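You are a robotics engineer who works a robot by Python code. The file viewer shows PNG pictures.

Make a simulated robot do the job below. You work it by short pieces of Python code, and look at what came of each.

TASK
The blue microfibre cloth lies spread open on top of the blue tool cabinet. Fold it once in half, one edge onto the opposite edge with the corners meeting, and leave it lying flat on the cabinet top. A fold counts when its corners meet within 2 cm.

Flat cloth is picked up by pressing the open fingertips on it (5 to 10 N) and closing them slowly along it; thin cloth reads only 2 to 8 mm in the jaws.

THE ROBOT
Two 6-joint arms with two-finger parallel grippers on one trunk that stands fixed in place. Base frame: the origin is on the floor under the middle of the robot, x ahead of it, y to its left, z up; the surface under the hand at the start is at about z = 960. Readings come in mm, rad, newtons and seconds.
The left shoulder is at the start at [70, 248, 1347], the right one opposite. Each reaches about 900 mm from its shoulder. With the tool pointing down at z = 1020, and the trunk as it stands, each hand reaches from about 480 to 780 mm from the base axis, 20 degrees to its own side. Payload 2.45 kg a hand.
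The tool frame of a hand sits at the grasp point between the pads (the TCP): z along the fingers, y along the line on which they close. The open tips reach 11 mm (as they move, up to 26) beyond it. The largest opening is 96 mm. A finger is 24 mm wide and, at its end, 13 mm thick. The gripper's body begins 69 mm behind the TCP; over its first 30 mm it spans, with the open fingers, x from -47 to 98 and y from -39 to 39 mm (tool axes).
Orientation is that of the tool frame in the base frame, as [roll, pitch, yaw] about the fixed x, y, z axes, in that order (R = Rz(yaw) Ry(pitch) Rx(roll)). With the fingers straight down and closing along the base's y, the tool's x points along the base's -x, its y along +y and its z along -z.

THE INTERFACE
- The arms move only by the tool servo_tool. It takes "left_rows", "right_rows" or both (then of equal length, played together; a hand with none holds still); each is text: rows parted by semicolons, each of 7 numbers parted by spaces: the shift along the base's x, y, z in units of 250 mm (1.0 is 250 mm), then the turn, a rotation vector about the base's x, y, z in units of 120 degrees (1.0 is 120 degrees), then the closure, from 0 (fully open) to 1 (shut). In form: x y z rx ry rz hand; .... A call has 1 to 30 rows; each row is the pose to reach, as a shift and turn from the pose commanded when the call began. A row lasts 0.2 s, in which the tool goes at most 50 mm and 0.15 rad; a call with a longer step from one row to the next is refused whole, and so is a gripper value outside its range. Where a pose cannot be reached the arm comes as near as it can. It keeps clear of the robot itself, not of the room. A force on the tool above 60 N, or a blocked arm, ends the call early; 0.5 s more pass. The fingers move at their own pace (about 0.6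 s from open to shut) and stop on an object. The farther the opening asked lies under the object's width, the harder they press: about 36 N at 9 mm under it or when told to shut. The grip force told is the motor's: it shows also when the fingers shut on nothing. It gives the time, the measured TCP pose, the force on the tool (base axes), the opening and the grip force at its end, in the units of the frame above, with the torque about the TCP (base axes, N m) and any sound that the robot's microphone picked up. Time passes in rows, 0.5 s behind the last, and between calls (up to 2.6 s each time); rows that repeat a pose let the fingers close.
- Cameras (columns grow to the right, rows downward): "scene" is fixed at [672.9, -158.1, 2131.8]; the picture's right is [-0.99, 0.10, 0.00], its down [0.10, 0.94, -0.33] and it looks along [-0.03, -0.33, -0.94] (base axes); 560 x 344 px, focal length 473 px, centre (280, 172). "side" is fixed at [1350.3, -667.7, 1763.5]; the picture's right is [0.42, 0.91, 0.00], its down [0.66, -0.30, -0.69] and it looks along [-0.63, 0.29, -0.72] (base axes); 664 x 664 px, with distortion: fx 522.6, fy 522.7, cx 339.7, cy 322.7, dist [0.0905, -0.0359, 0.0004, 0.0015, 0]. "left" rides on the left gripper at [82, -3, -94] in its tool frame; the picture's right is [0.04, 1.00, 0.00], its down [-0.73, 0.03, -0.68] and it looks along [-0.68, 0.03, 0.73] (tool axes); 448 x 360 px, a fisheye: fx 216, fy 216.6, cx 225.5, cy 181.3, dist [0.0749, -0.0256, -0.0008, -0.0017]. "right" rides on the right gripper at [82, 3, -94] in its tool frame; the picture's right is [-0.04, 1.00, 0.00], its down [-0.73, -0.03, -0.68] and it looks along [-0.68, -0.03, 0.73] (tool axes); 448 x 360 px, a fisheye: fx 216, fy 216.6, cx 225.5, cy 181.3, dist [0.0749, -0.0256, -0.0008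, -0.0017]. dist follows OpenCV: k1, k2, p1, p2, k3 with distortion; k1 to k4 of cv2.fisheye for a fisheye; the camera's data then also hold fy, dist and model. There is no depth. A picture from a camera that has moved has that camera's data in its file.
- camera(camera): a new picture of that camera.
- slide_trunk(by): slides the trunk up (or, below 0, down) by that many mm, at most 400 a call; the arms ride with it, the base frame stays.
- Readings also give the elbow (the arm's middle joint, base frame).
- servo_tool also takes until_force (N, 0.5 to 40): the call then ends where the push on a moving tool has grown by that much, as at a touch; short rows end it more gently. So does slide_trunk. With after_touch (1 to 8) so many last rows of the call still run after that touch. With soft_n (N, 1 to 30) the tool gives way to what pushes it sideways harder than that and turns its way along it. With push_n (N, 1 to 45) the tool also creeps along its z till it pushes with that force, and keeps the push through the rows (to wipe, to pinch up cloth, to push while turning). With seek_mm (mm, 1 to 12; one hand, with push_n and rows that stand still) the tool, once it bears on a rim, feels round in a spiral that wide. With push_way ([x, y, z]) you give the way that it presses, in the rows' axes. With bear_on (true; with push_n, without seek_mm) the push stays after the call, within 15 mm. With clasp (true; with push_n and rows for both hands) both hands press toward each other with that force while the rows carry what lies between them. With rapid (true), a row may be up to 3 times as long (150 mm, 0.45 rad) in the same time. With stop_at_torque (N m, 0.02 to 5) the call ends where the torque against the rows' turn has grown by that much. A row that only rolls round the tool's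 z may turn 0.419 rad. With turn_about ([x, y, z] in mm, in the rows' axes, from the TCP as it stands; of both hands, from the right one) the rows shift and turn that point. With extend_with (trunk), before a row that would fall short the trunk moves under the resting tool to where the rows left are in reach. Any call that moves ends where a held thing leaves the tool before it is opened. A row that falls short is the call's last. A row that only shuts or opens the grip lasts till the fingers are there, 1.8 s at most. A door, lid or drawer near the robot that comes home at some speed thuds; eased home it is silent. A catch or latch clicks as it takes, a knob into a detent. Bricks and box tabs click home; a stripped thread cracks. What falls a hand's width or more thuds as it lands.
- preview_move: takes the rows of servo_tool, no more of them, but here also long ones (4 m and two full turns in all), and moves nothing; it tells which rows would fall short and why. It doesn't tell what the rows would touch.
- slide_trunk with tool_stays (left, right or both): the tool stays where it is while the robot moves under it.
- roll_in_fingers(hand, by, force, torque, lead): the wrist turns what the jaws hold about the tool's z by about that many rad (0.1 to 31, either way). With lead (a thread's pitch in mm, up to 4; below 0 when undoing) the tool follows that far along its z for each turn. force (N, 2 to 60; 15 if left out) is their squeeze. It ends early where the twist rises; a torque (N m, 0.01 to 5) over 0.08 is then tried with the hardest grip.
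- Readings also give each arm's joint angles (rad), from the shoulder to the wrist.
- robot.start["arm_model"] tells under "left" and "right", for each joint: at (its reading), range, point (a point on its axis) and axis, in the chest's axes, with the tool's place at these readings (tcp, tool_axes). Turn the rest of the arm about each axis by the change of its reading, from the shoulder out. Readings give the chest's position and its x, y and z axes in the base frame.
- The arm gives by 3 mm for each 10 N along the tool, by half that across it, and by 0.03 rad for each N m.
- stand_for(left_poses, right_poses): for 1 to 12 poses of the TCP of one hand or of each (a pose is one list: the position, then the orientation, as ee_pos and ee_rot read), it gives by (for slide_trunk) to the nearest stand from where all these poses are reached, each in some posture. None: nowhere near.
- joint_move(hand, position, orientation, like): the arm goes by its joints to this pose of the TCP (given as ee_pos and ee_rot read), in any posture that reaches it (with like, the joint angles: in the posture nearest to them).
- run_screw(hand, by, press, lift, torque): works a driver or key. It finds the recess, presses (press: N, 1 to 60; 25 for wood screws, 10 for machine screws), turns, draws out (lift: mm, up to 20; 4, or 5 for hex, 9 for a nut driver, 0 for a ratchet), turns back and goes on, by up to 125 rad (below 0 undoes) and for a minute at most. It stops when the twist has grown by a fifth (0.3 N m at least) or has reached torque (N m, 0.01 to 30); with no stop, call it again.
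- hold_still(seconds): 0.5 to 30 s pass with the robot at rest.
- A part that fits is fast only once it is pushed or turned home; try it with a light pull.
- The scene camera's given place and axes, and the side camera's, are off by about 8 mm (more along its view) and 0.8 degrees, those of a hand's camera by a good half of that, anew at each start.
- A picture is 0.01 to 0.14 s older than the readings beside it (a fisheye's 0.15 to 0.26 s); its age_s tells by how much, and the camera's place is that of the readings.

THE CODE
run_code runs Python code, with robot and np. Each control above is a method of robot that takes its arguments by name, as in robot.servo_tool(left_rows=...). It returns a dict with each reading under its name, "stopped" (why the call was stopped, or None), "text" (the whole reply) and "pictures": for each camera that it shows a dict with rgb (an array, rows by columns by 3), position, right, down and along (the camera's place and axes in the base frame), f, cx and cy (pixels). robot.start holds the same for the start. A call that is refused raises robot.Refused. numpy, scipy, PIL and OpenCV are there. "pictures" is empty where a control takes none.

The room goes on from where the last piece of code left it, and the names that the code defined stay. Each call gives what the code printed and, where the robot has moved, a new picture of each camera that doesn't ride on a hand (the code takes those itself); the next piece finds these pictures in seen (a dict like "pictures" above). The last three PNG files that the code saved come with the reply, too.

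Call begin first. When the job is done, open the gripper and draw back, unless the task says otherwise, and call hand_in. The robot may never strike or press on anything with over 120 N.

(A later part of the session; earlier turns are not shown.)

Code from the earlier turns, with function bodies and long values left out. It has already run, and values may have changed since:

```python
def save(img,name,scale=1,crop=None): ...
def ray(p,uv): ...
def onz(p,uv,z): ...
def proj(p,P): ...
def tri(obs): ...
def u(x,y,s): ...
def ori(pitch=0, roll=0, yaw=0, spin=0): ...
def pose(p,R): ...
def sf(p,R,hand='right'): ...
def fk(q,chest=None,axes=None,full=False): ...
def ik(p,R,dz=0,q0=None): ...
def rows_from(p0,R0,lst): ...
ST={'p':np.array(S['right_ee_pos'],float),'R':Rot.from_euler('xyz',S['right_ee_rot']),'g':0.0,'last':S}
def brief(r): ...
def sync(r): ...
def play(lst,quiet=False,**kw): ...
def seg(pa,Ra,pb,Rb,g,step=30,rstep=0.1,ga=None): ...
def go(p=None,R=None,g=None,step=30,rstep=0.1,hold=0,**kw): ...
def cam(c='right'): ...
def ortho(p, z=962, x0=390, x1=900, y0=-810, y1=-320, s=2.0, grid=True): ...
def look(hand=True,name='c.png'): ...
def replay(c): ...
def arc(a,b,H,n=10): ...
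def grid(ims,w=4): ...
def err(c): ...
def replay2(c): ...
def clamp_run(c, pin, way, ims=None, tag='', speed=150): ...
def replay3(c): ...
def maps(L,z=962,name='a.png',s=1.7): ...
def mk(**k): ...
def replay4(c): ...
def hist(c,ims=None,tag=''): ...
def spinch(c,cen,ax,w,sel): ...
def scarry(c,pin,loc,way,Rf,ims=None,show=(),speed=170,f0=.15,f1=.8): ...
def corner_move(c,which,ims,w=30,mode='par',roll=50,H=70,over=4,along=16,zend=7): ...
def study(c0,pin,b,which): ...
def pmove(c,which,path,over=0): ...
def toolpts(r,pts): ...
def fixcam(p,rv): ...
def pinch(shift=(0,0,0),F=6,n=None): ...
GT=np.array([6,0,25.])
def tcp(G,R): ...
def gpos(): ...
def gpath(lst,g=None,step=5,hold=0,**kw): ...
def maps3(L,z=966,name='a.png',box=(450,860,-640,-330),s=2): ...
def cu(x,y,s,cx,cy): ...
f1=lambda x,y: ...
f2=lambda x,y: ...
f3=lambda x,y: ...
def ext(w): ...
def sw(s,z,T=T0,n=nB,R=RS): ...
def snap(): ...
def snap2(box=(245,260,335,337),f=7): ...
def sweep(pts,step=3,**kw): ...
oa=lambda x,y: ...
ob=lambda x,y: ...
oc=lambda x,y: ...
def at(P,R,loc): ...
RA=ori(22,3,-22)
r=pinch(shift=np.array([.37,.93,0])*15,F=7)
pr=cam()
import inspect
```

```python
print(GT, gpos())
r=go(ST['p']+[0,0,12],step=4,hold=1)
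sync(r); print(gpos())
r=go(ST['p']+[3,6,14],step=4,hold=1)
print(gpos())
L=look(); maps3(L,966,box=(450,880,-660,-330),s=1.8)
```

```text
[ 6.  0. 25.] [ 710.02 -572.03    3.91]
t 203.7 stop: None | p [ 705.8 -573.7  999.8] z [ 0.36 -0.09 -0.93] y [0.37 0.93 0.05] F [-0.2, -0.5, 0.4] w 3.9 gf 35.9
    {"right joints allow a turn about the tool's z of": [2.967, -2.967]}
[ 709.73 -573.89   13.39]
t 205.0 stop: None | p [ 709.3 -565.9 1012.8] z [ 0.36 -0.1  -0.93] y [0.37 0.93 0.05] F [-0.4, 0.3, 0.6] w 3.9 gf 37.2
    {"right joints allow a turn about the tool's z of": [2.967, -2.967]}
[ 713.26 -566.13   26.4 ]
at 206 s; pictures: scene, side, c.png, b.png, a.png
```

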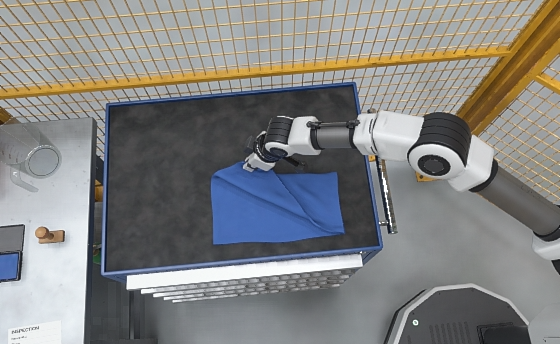

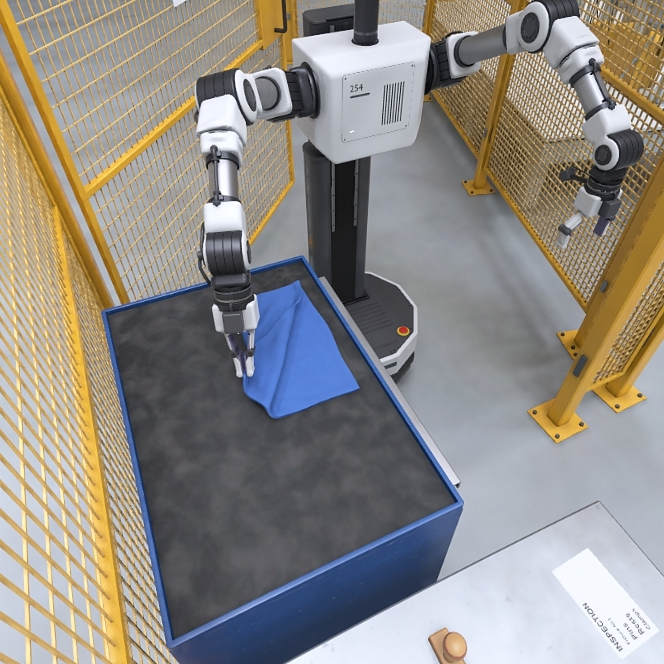

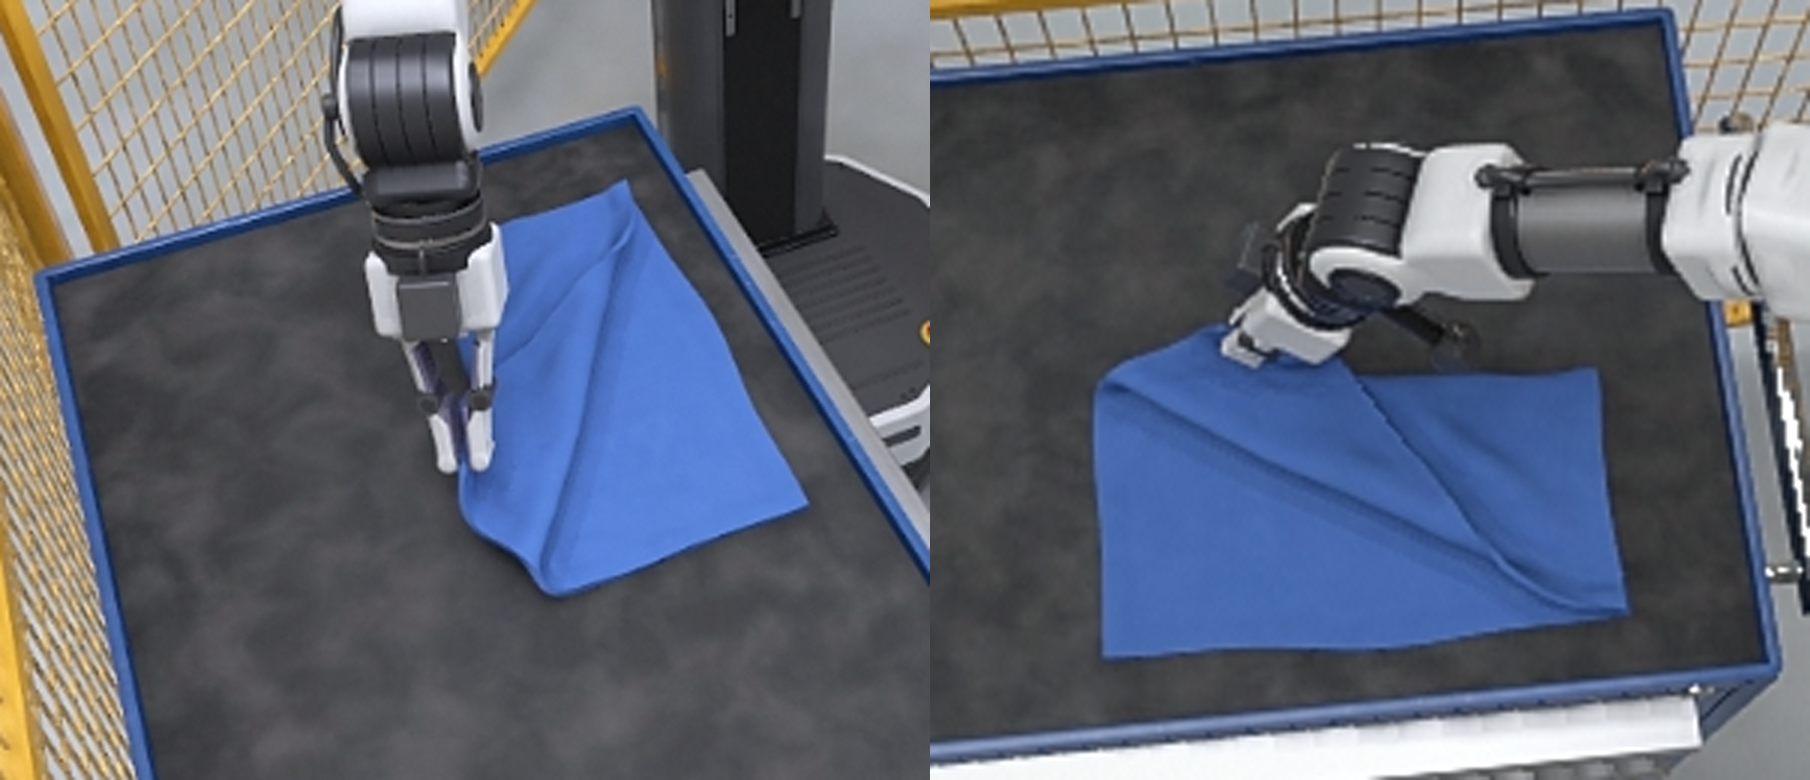

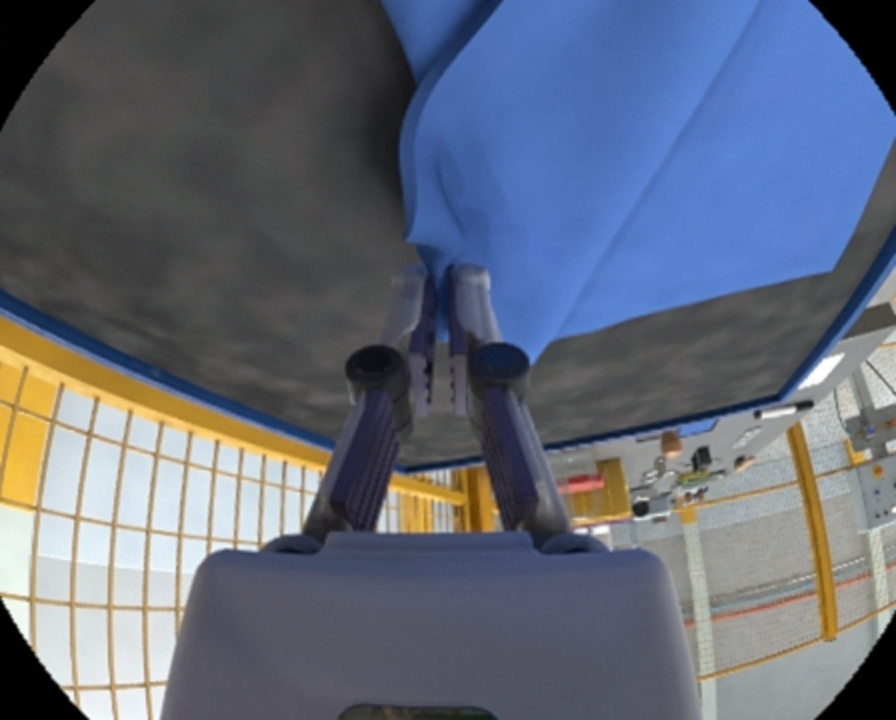

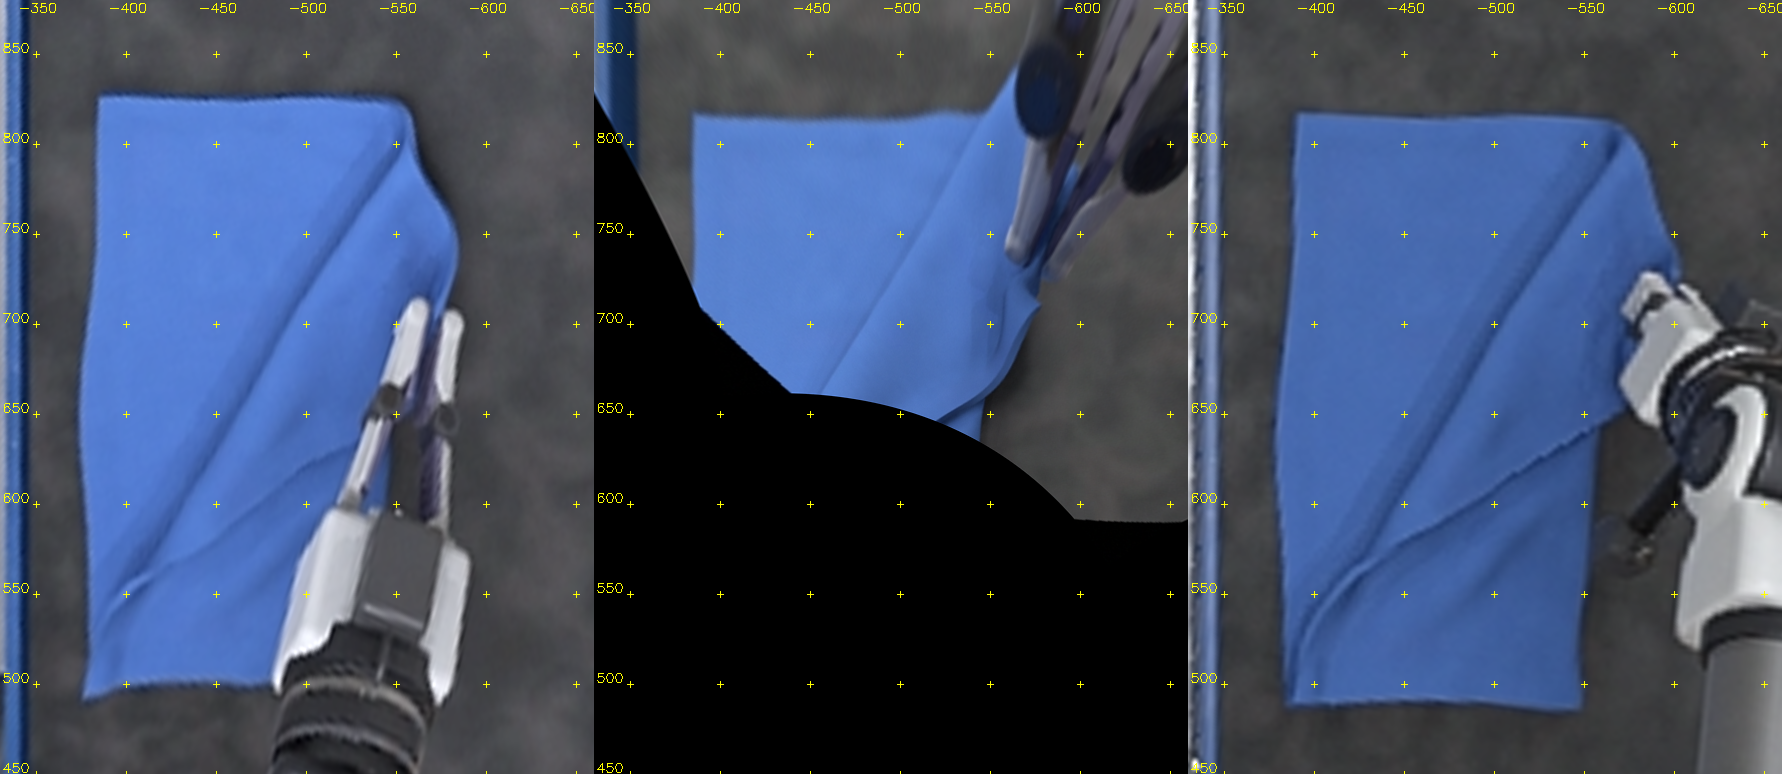

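```python
r=gpath([((725,-545,50),ori(23,0,-25)),((738,-518,64),ori(25,-4,-29)),((752,-490,70),ori(26,-8,-33))],step=7,hold=1)
L=look(); maps3(L,966,box=(450,880,-660,-330),s=1.8)
```

```text
t 212.7 stop: None | p [ 748.2 -481.4 1055.3] z [ 0.3  -0.35 -0.89] y [ 0.54  0.83 -0.14] F [-0.4, 0.0, 1.0] w 3.8 gf 35.1
    {"right joints allow a turn about the tool's z of": [2.269, -3.491]}
G [ 751.06 -487.4    69.46] [2.115, 0.288, 0.0, 1.009, -0.6, -0.752, 0.641]
at 214 s; pictures: scene, side, c.png, b.png, a.png
```

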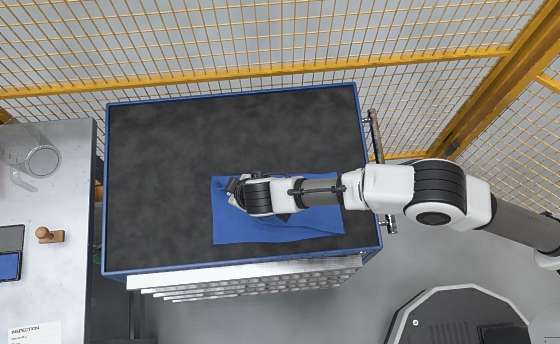

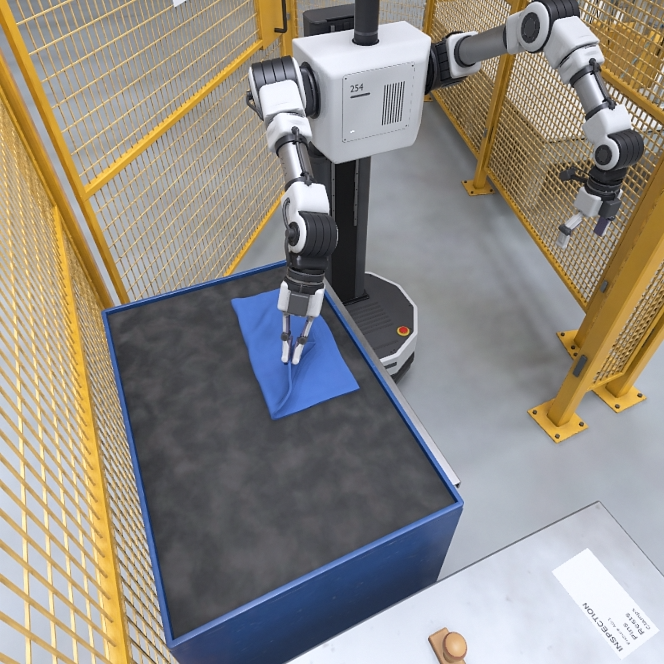

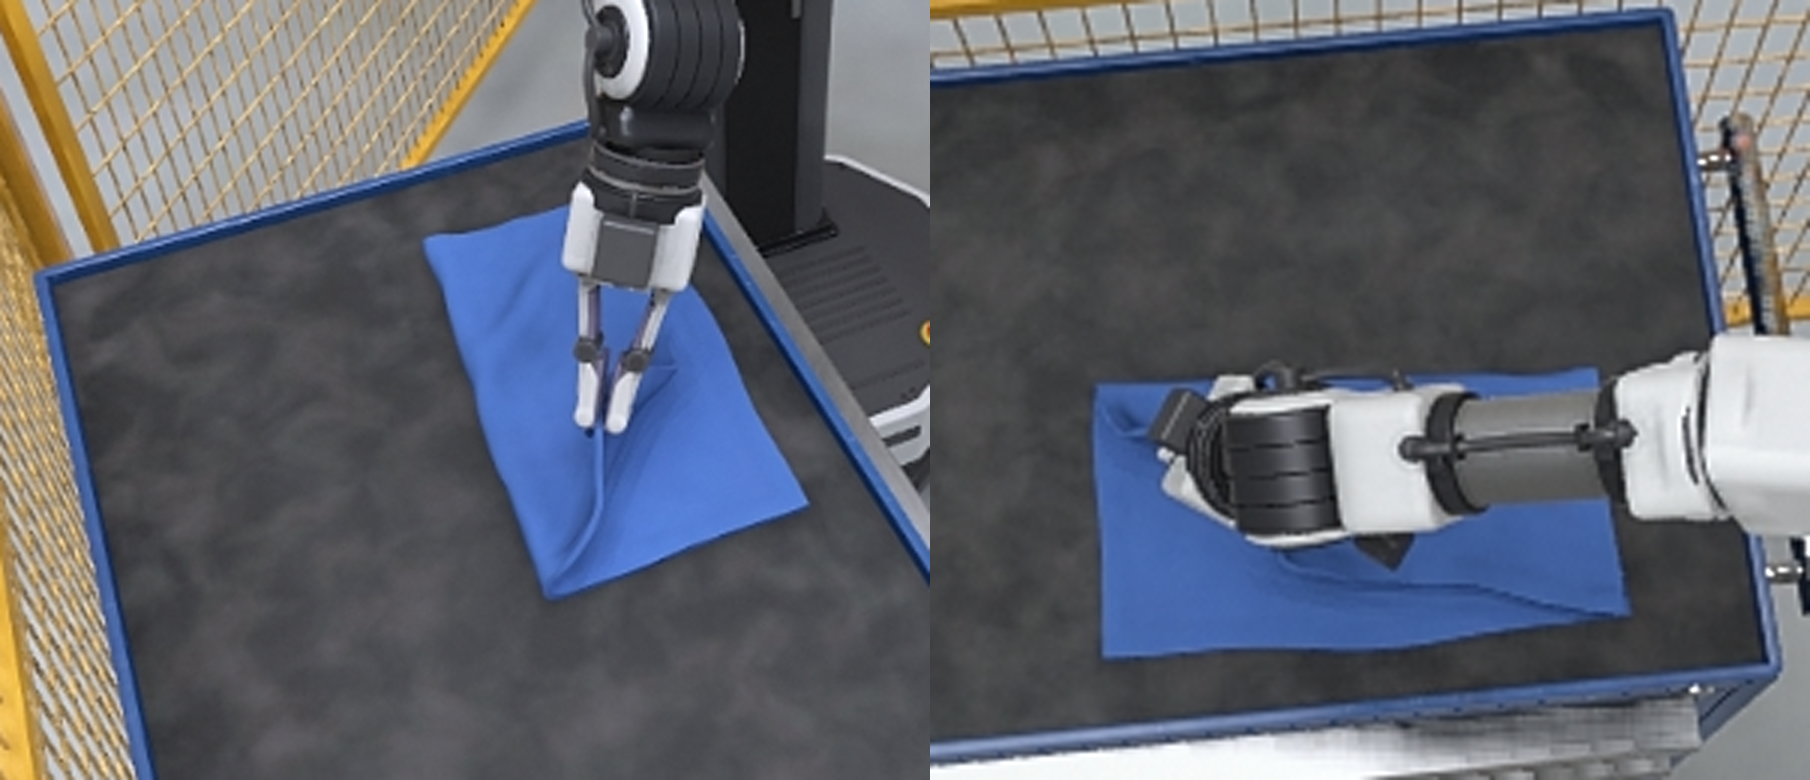

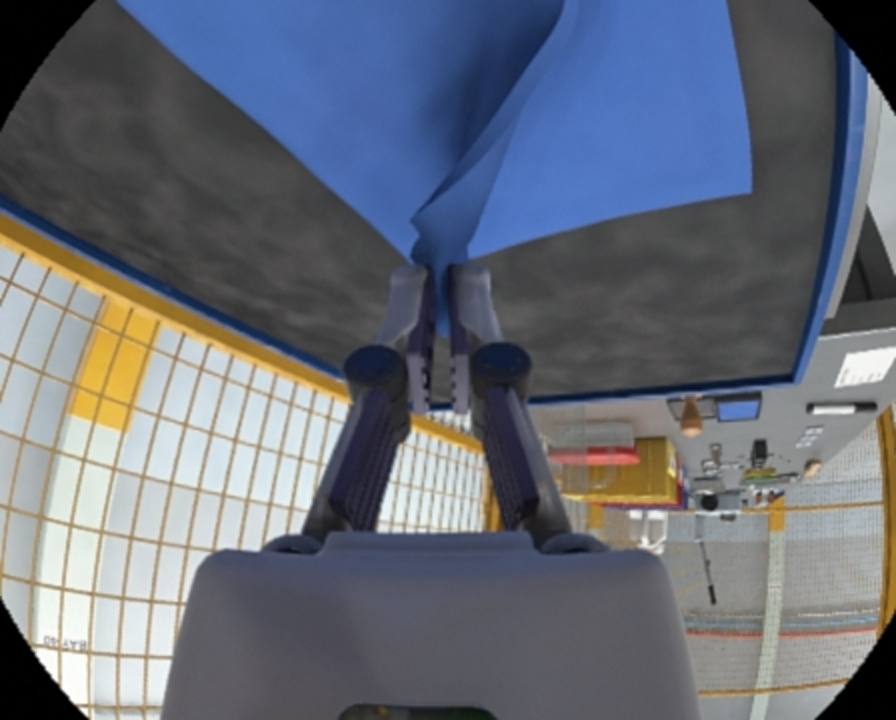

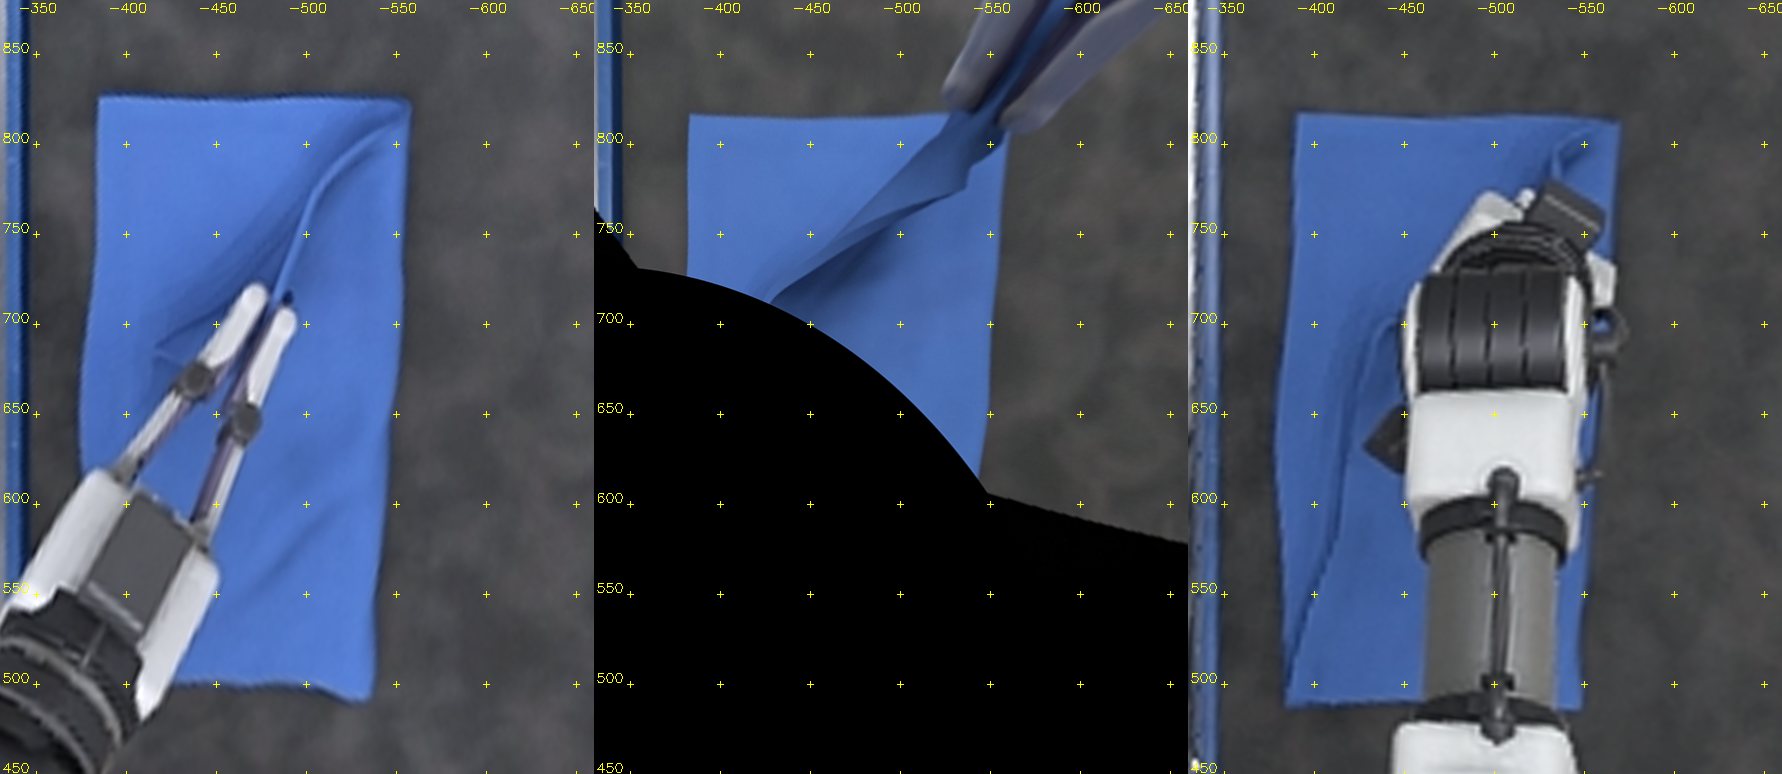

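```python
r=gpath([((768,-462,62),ori(27,-9,-35)),((780,-442,48),ori(28,-10,-37))],step=5,hold=1)
L=look(); maps3(L,966,box=(450,880,-660,-330),s=1.8)
```

```text
t 219.8 stop: None | p [ 777.1 -432.9 1033.9] z [ 0.29 -0.4  -0.87] y [ 0.59  0.79 -0.17] F [-0.2, 0.7, 0.0] w 3.8 gf 36.7
    {"right joints allow a turn about the tool's z of": [2.094, -3.665]}
G [ 779.82 -440.25   48.41] [1.997, 0.168, 0.0, 0.866, -0.599, -0.826, 0.777]
at 221 s; pictures: scene, side, c.png, b.png, a.png
```

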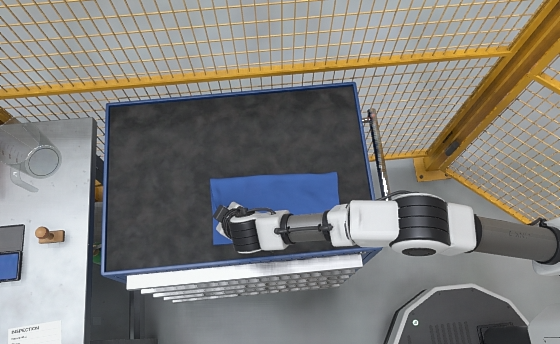

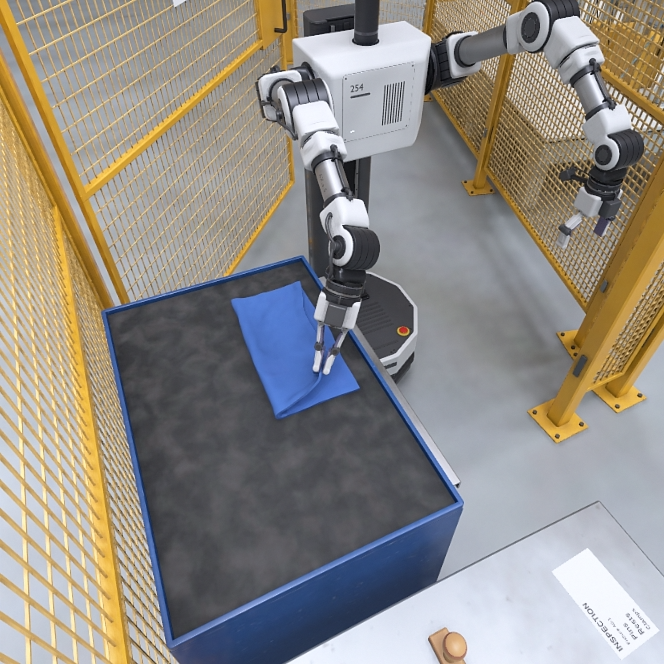

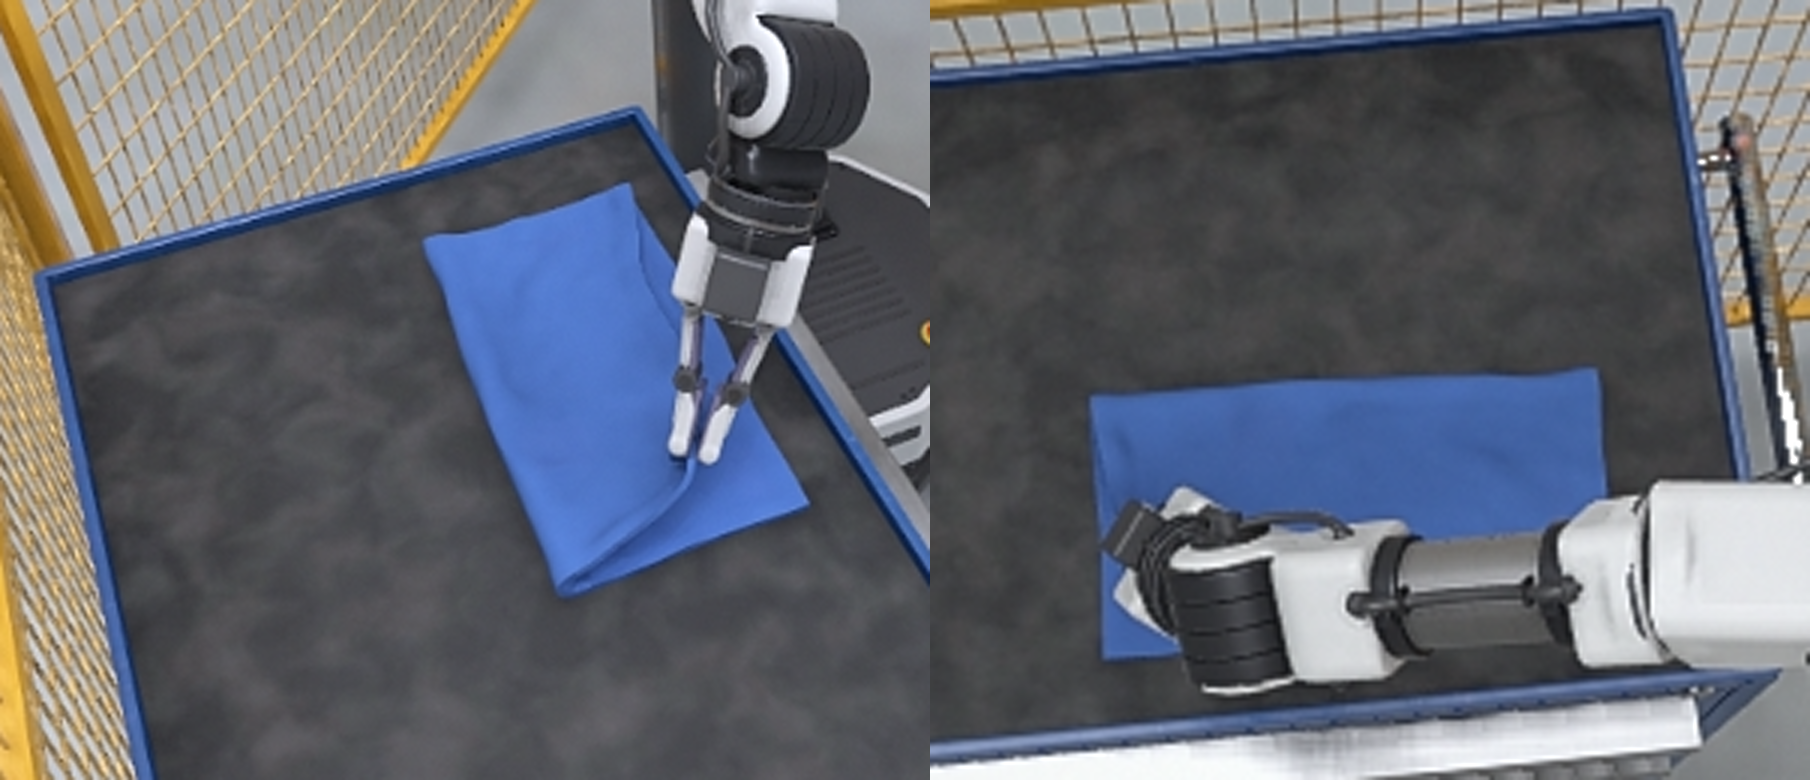

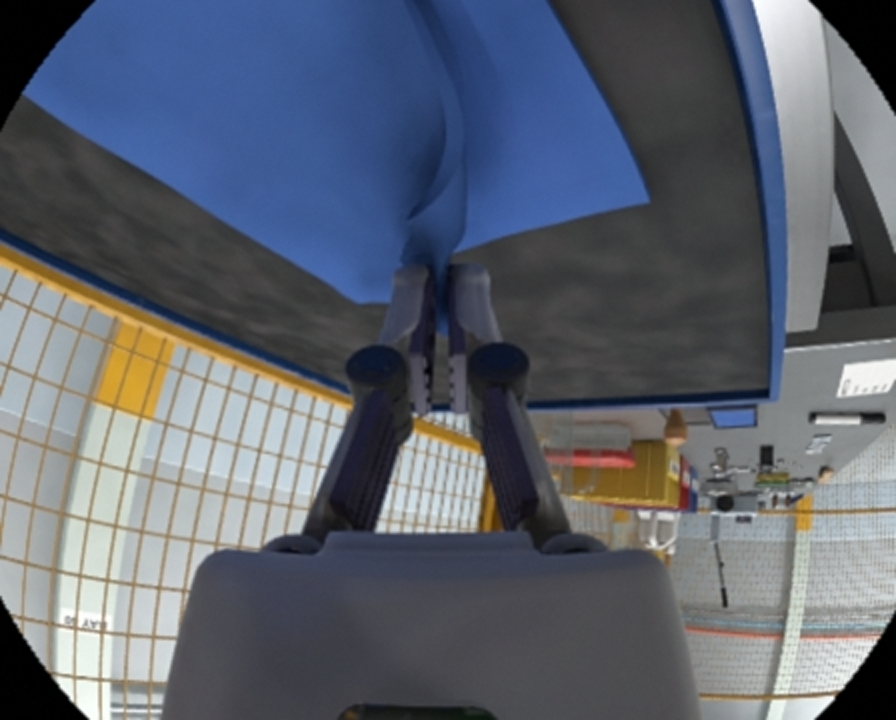

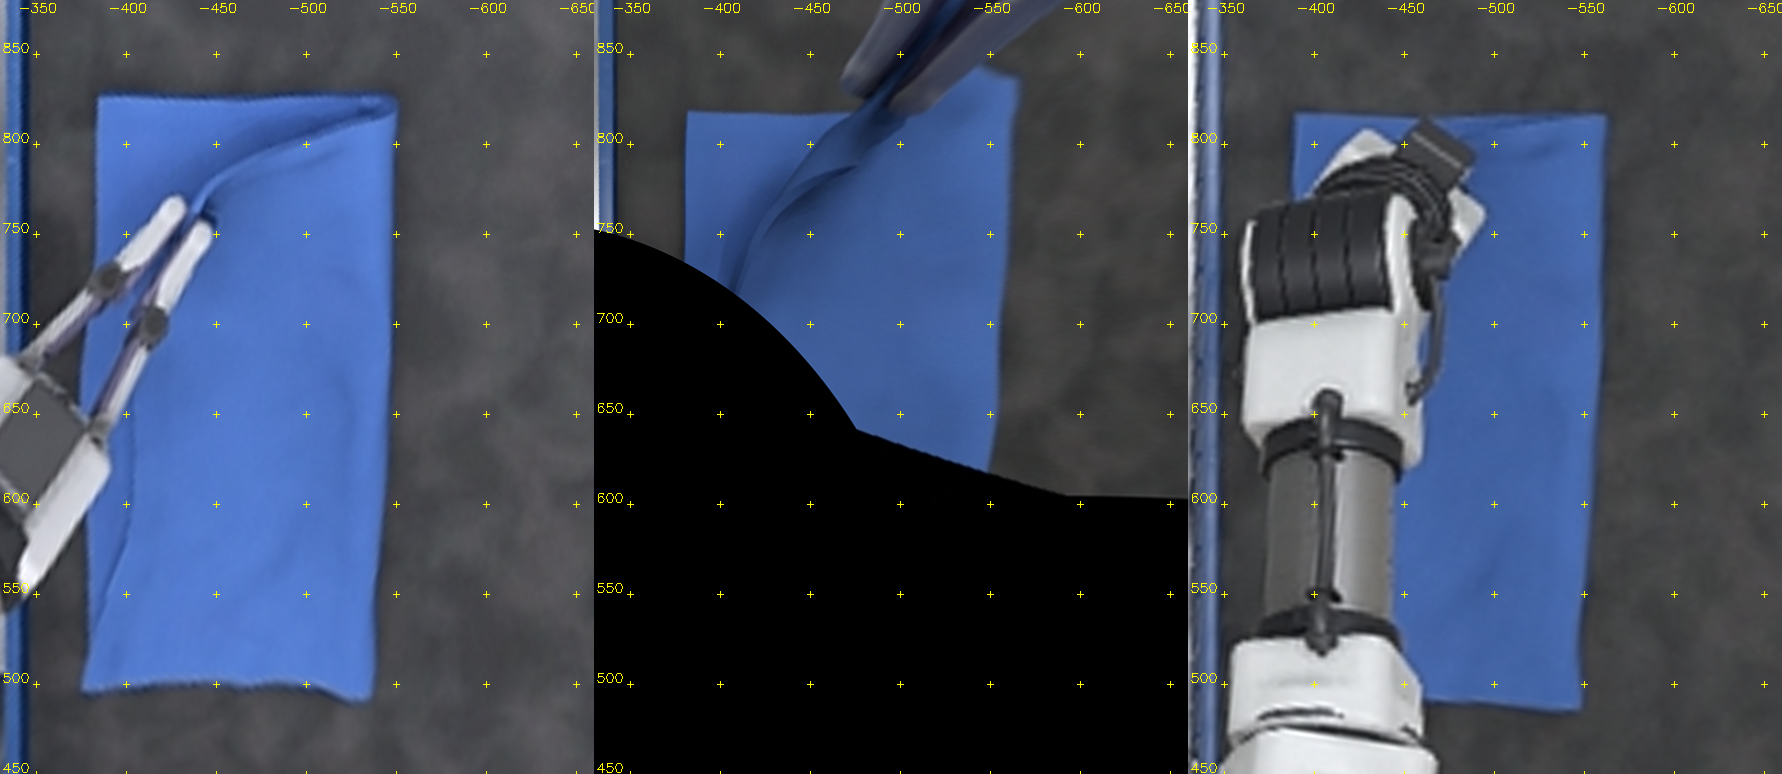

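```python
r=gpath([((786,-428,41),ori(29,-10,-38)),((791,-417,32),ori(30,-10,-38))],step=3,hold=1)
L=look(); maps3(L,966,box=(450,880,-660,-330),s=1.8)
```

```text
t 227.4 stop: None | p [ 788.5 -408.3 1017.5] z [ 0.31 -0.42 -0.85] y [ 0.6   0.78 -0.17] F [-0.1, -0.6, 0.2] w 3.8 gf 34.7
    {"right joints allow a turn about the tool's z of": [2.094, -3.84]}
G [ 791.74 -416.14   32.23] [1.953, 0.119, 0.0, 0.843, -0.627, -0.81, 0.866]
at 229 s; pictures: scene, side, c.png, b.png, a.png
```

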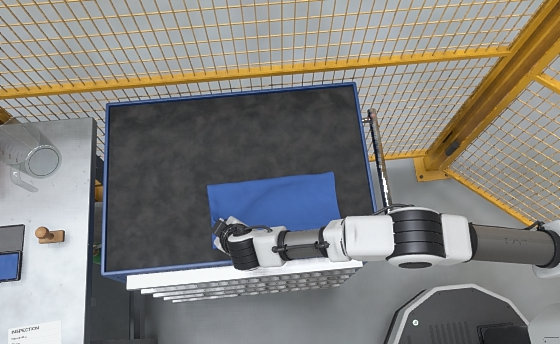

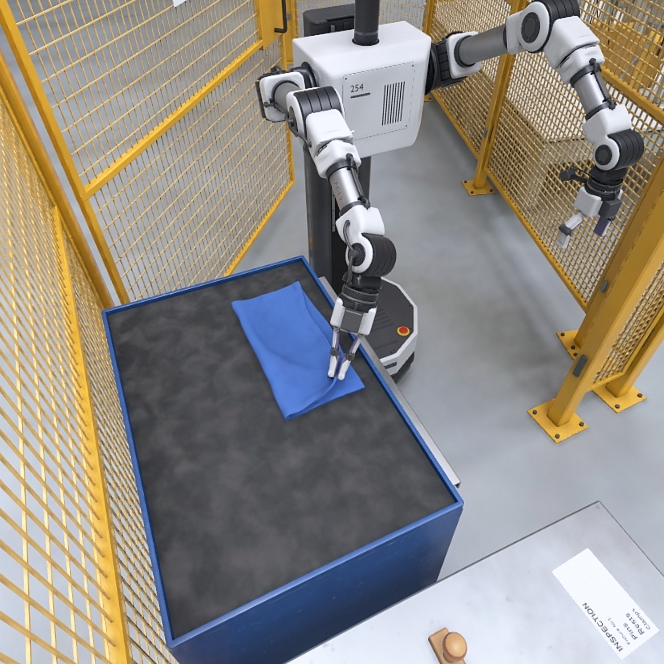

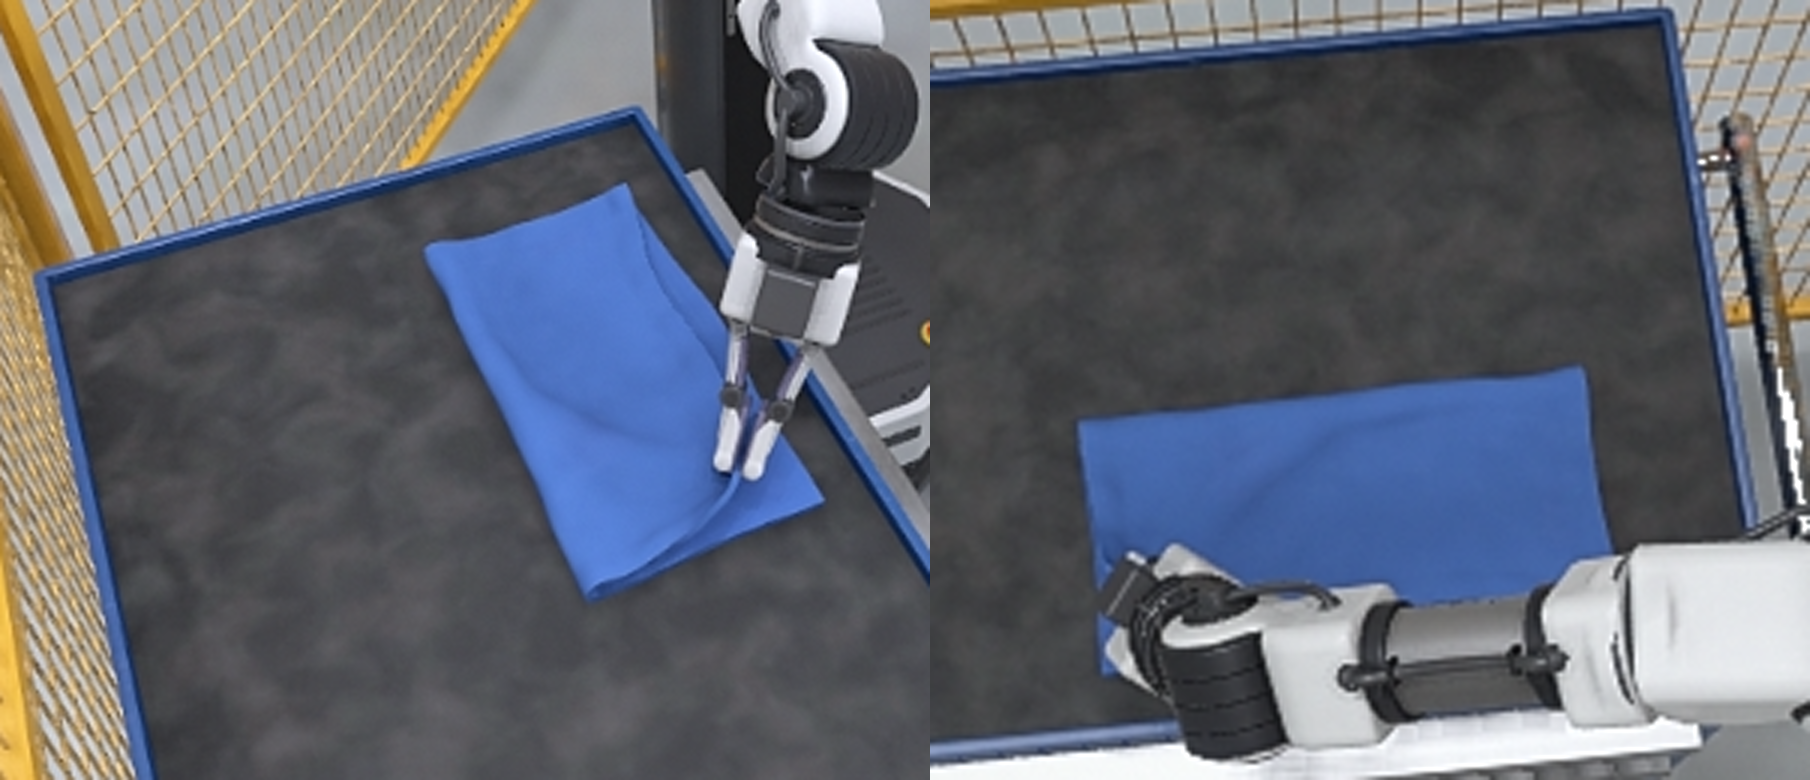

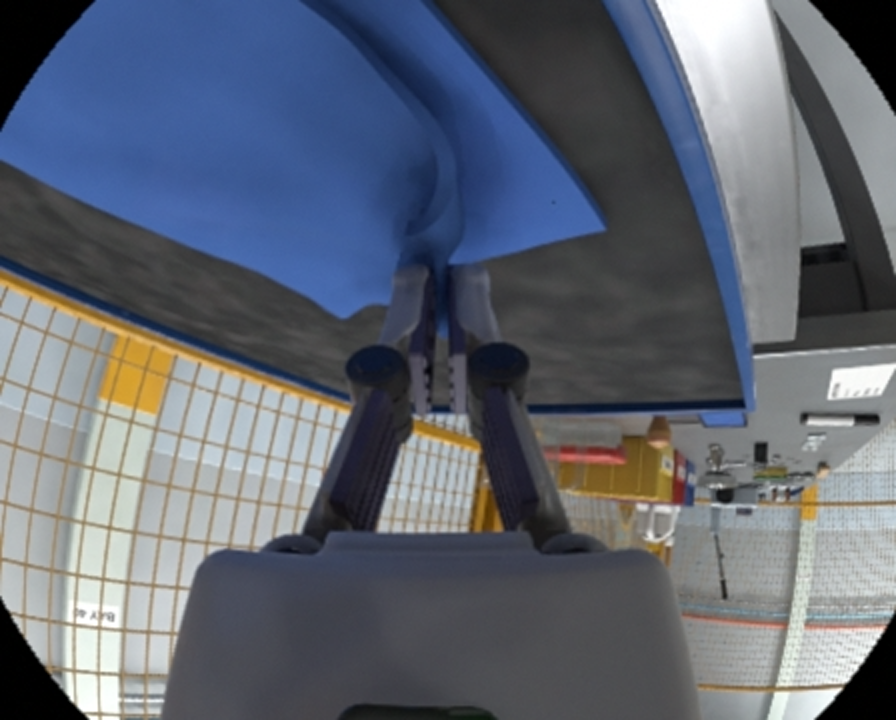

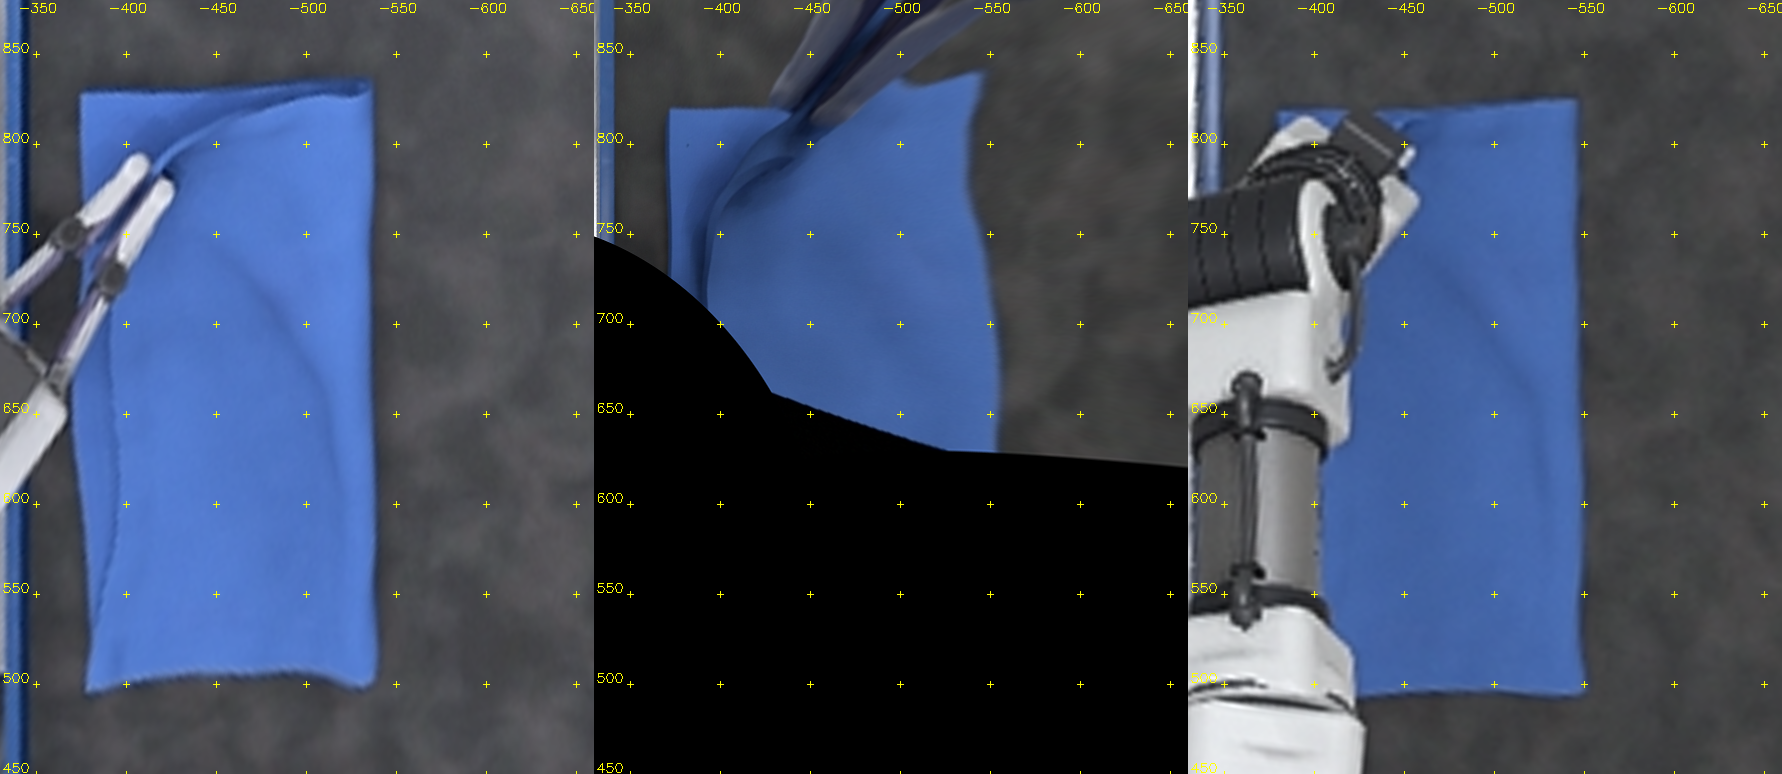

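```python
r=gpath([((794,-412,23),ori(30,-10,-39)),((797,-408,14),ori(30,-10,-40))],step=2.5,hold=1)
L=look(); maps3(L,966,box=(450,880,-660,-330),s=1.8)
```

```text
t 233.8 stop: None | p [ 793.3 -398.4  999.1] z [ 0.29 -0.44 -0.85] y [ 0.63  0.75 -0.18] F [0.5, 0.2, -0.3] w 3.9 gf 36.8
    {"right joints allow a turn about the tool's z of": [2.094, -3.84]}
G [ 796.14 -406.48   13.86] [1.894, 0.096, 0.0, 0.771, -0.623, -0.848, 0.909]
at 235 s; pictures: scene, side, c.png, b.png, a.png
```

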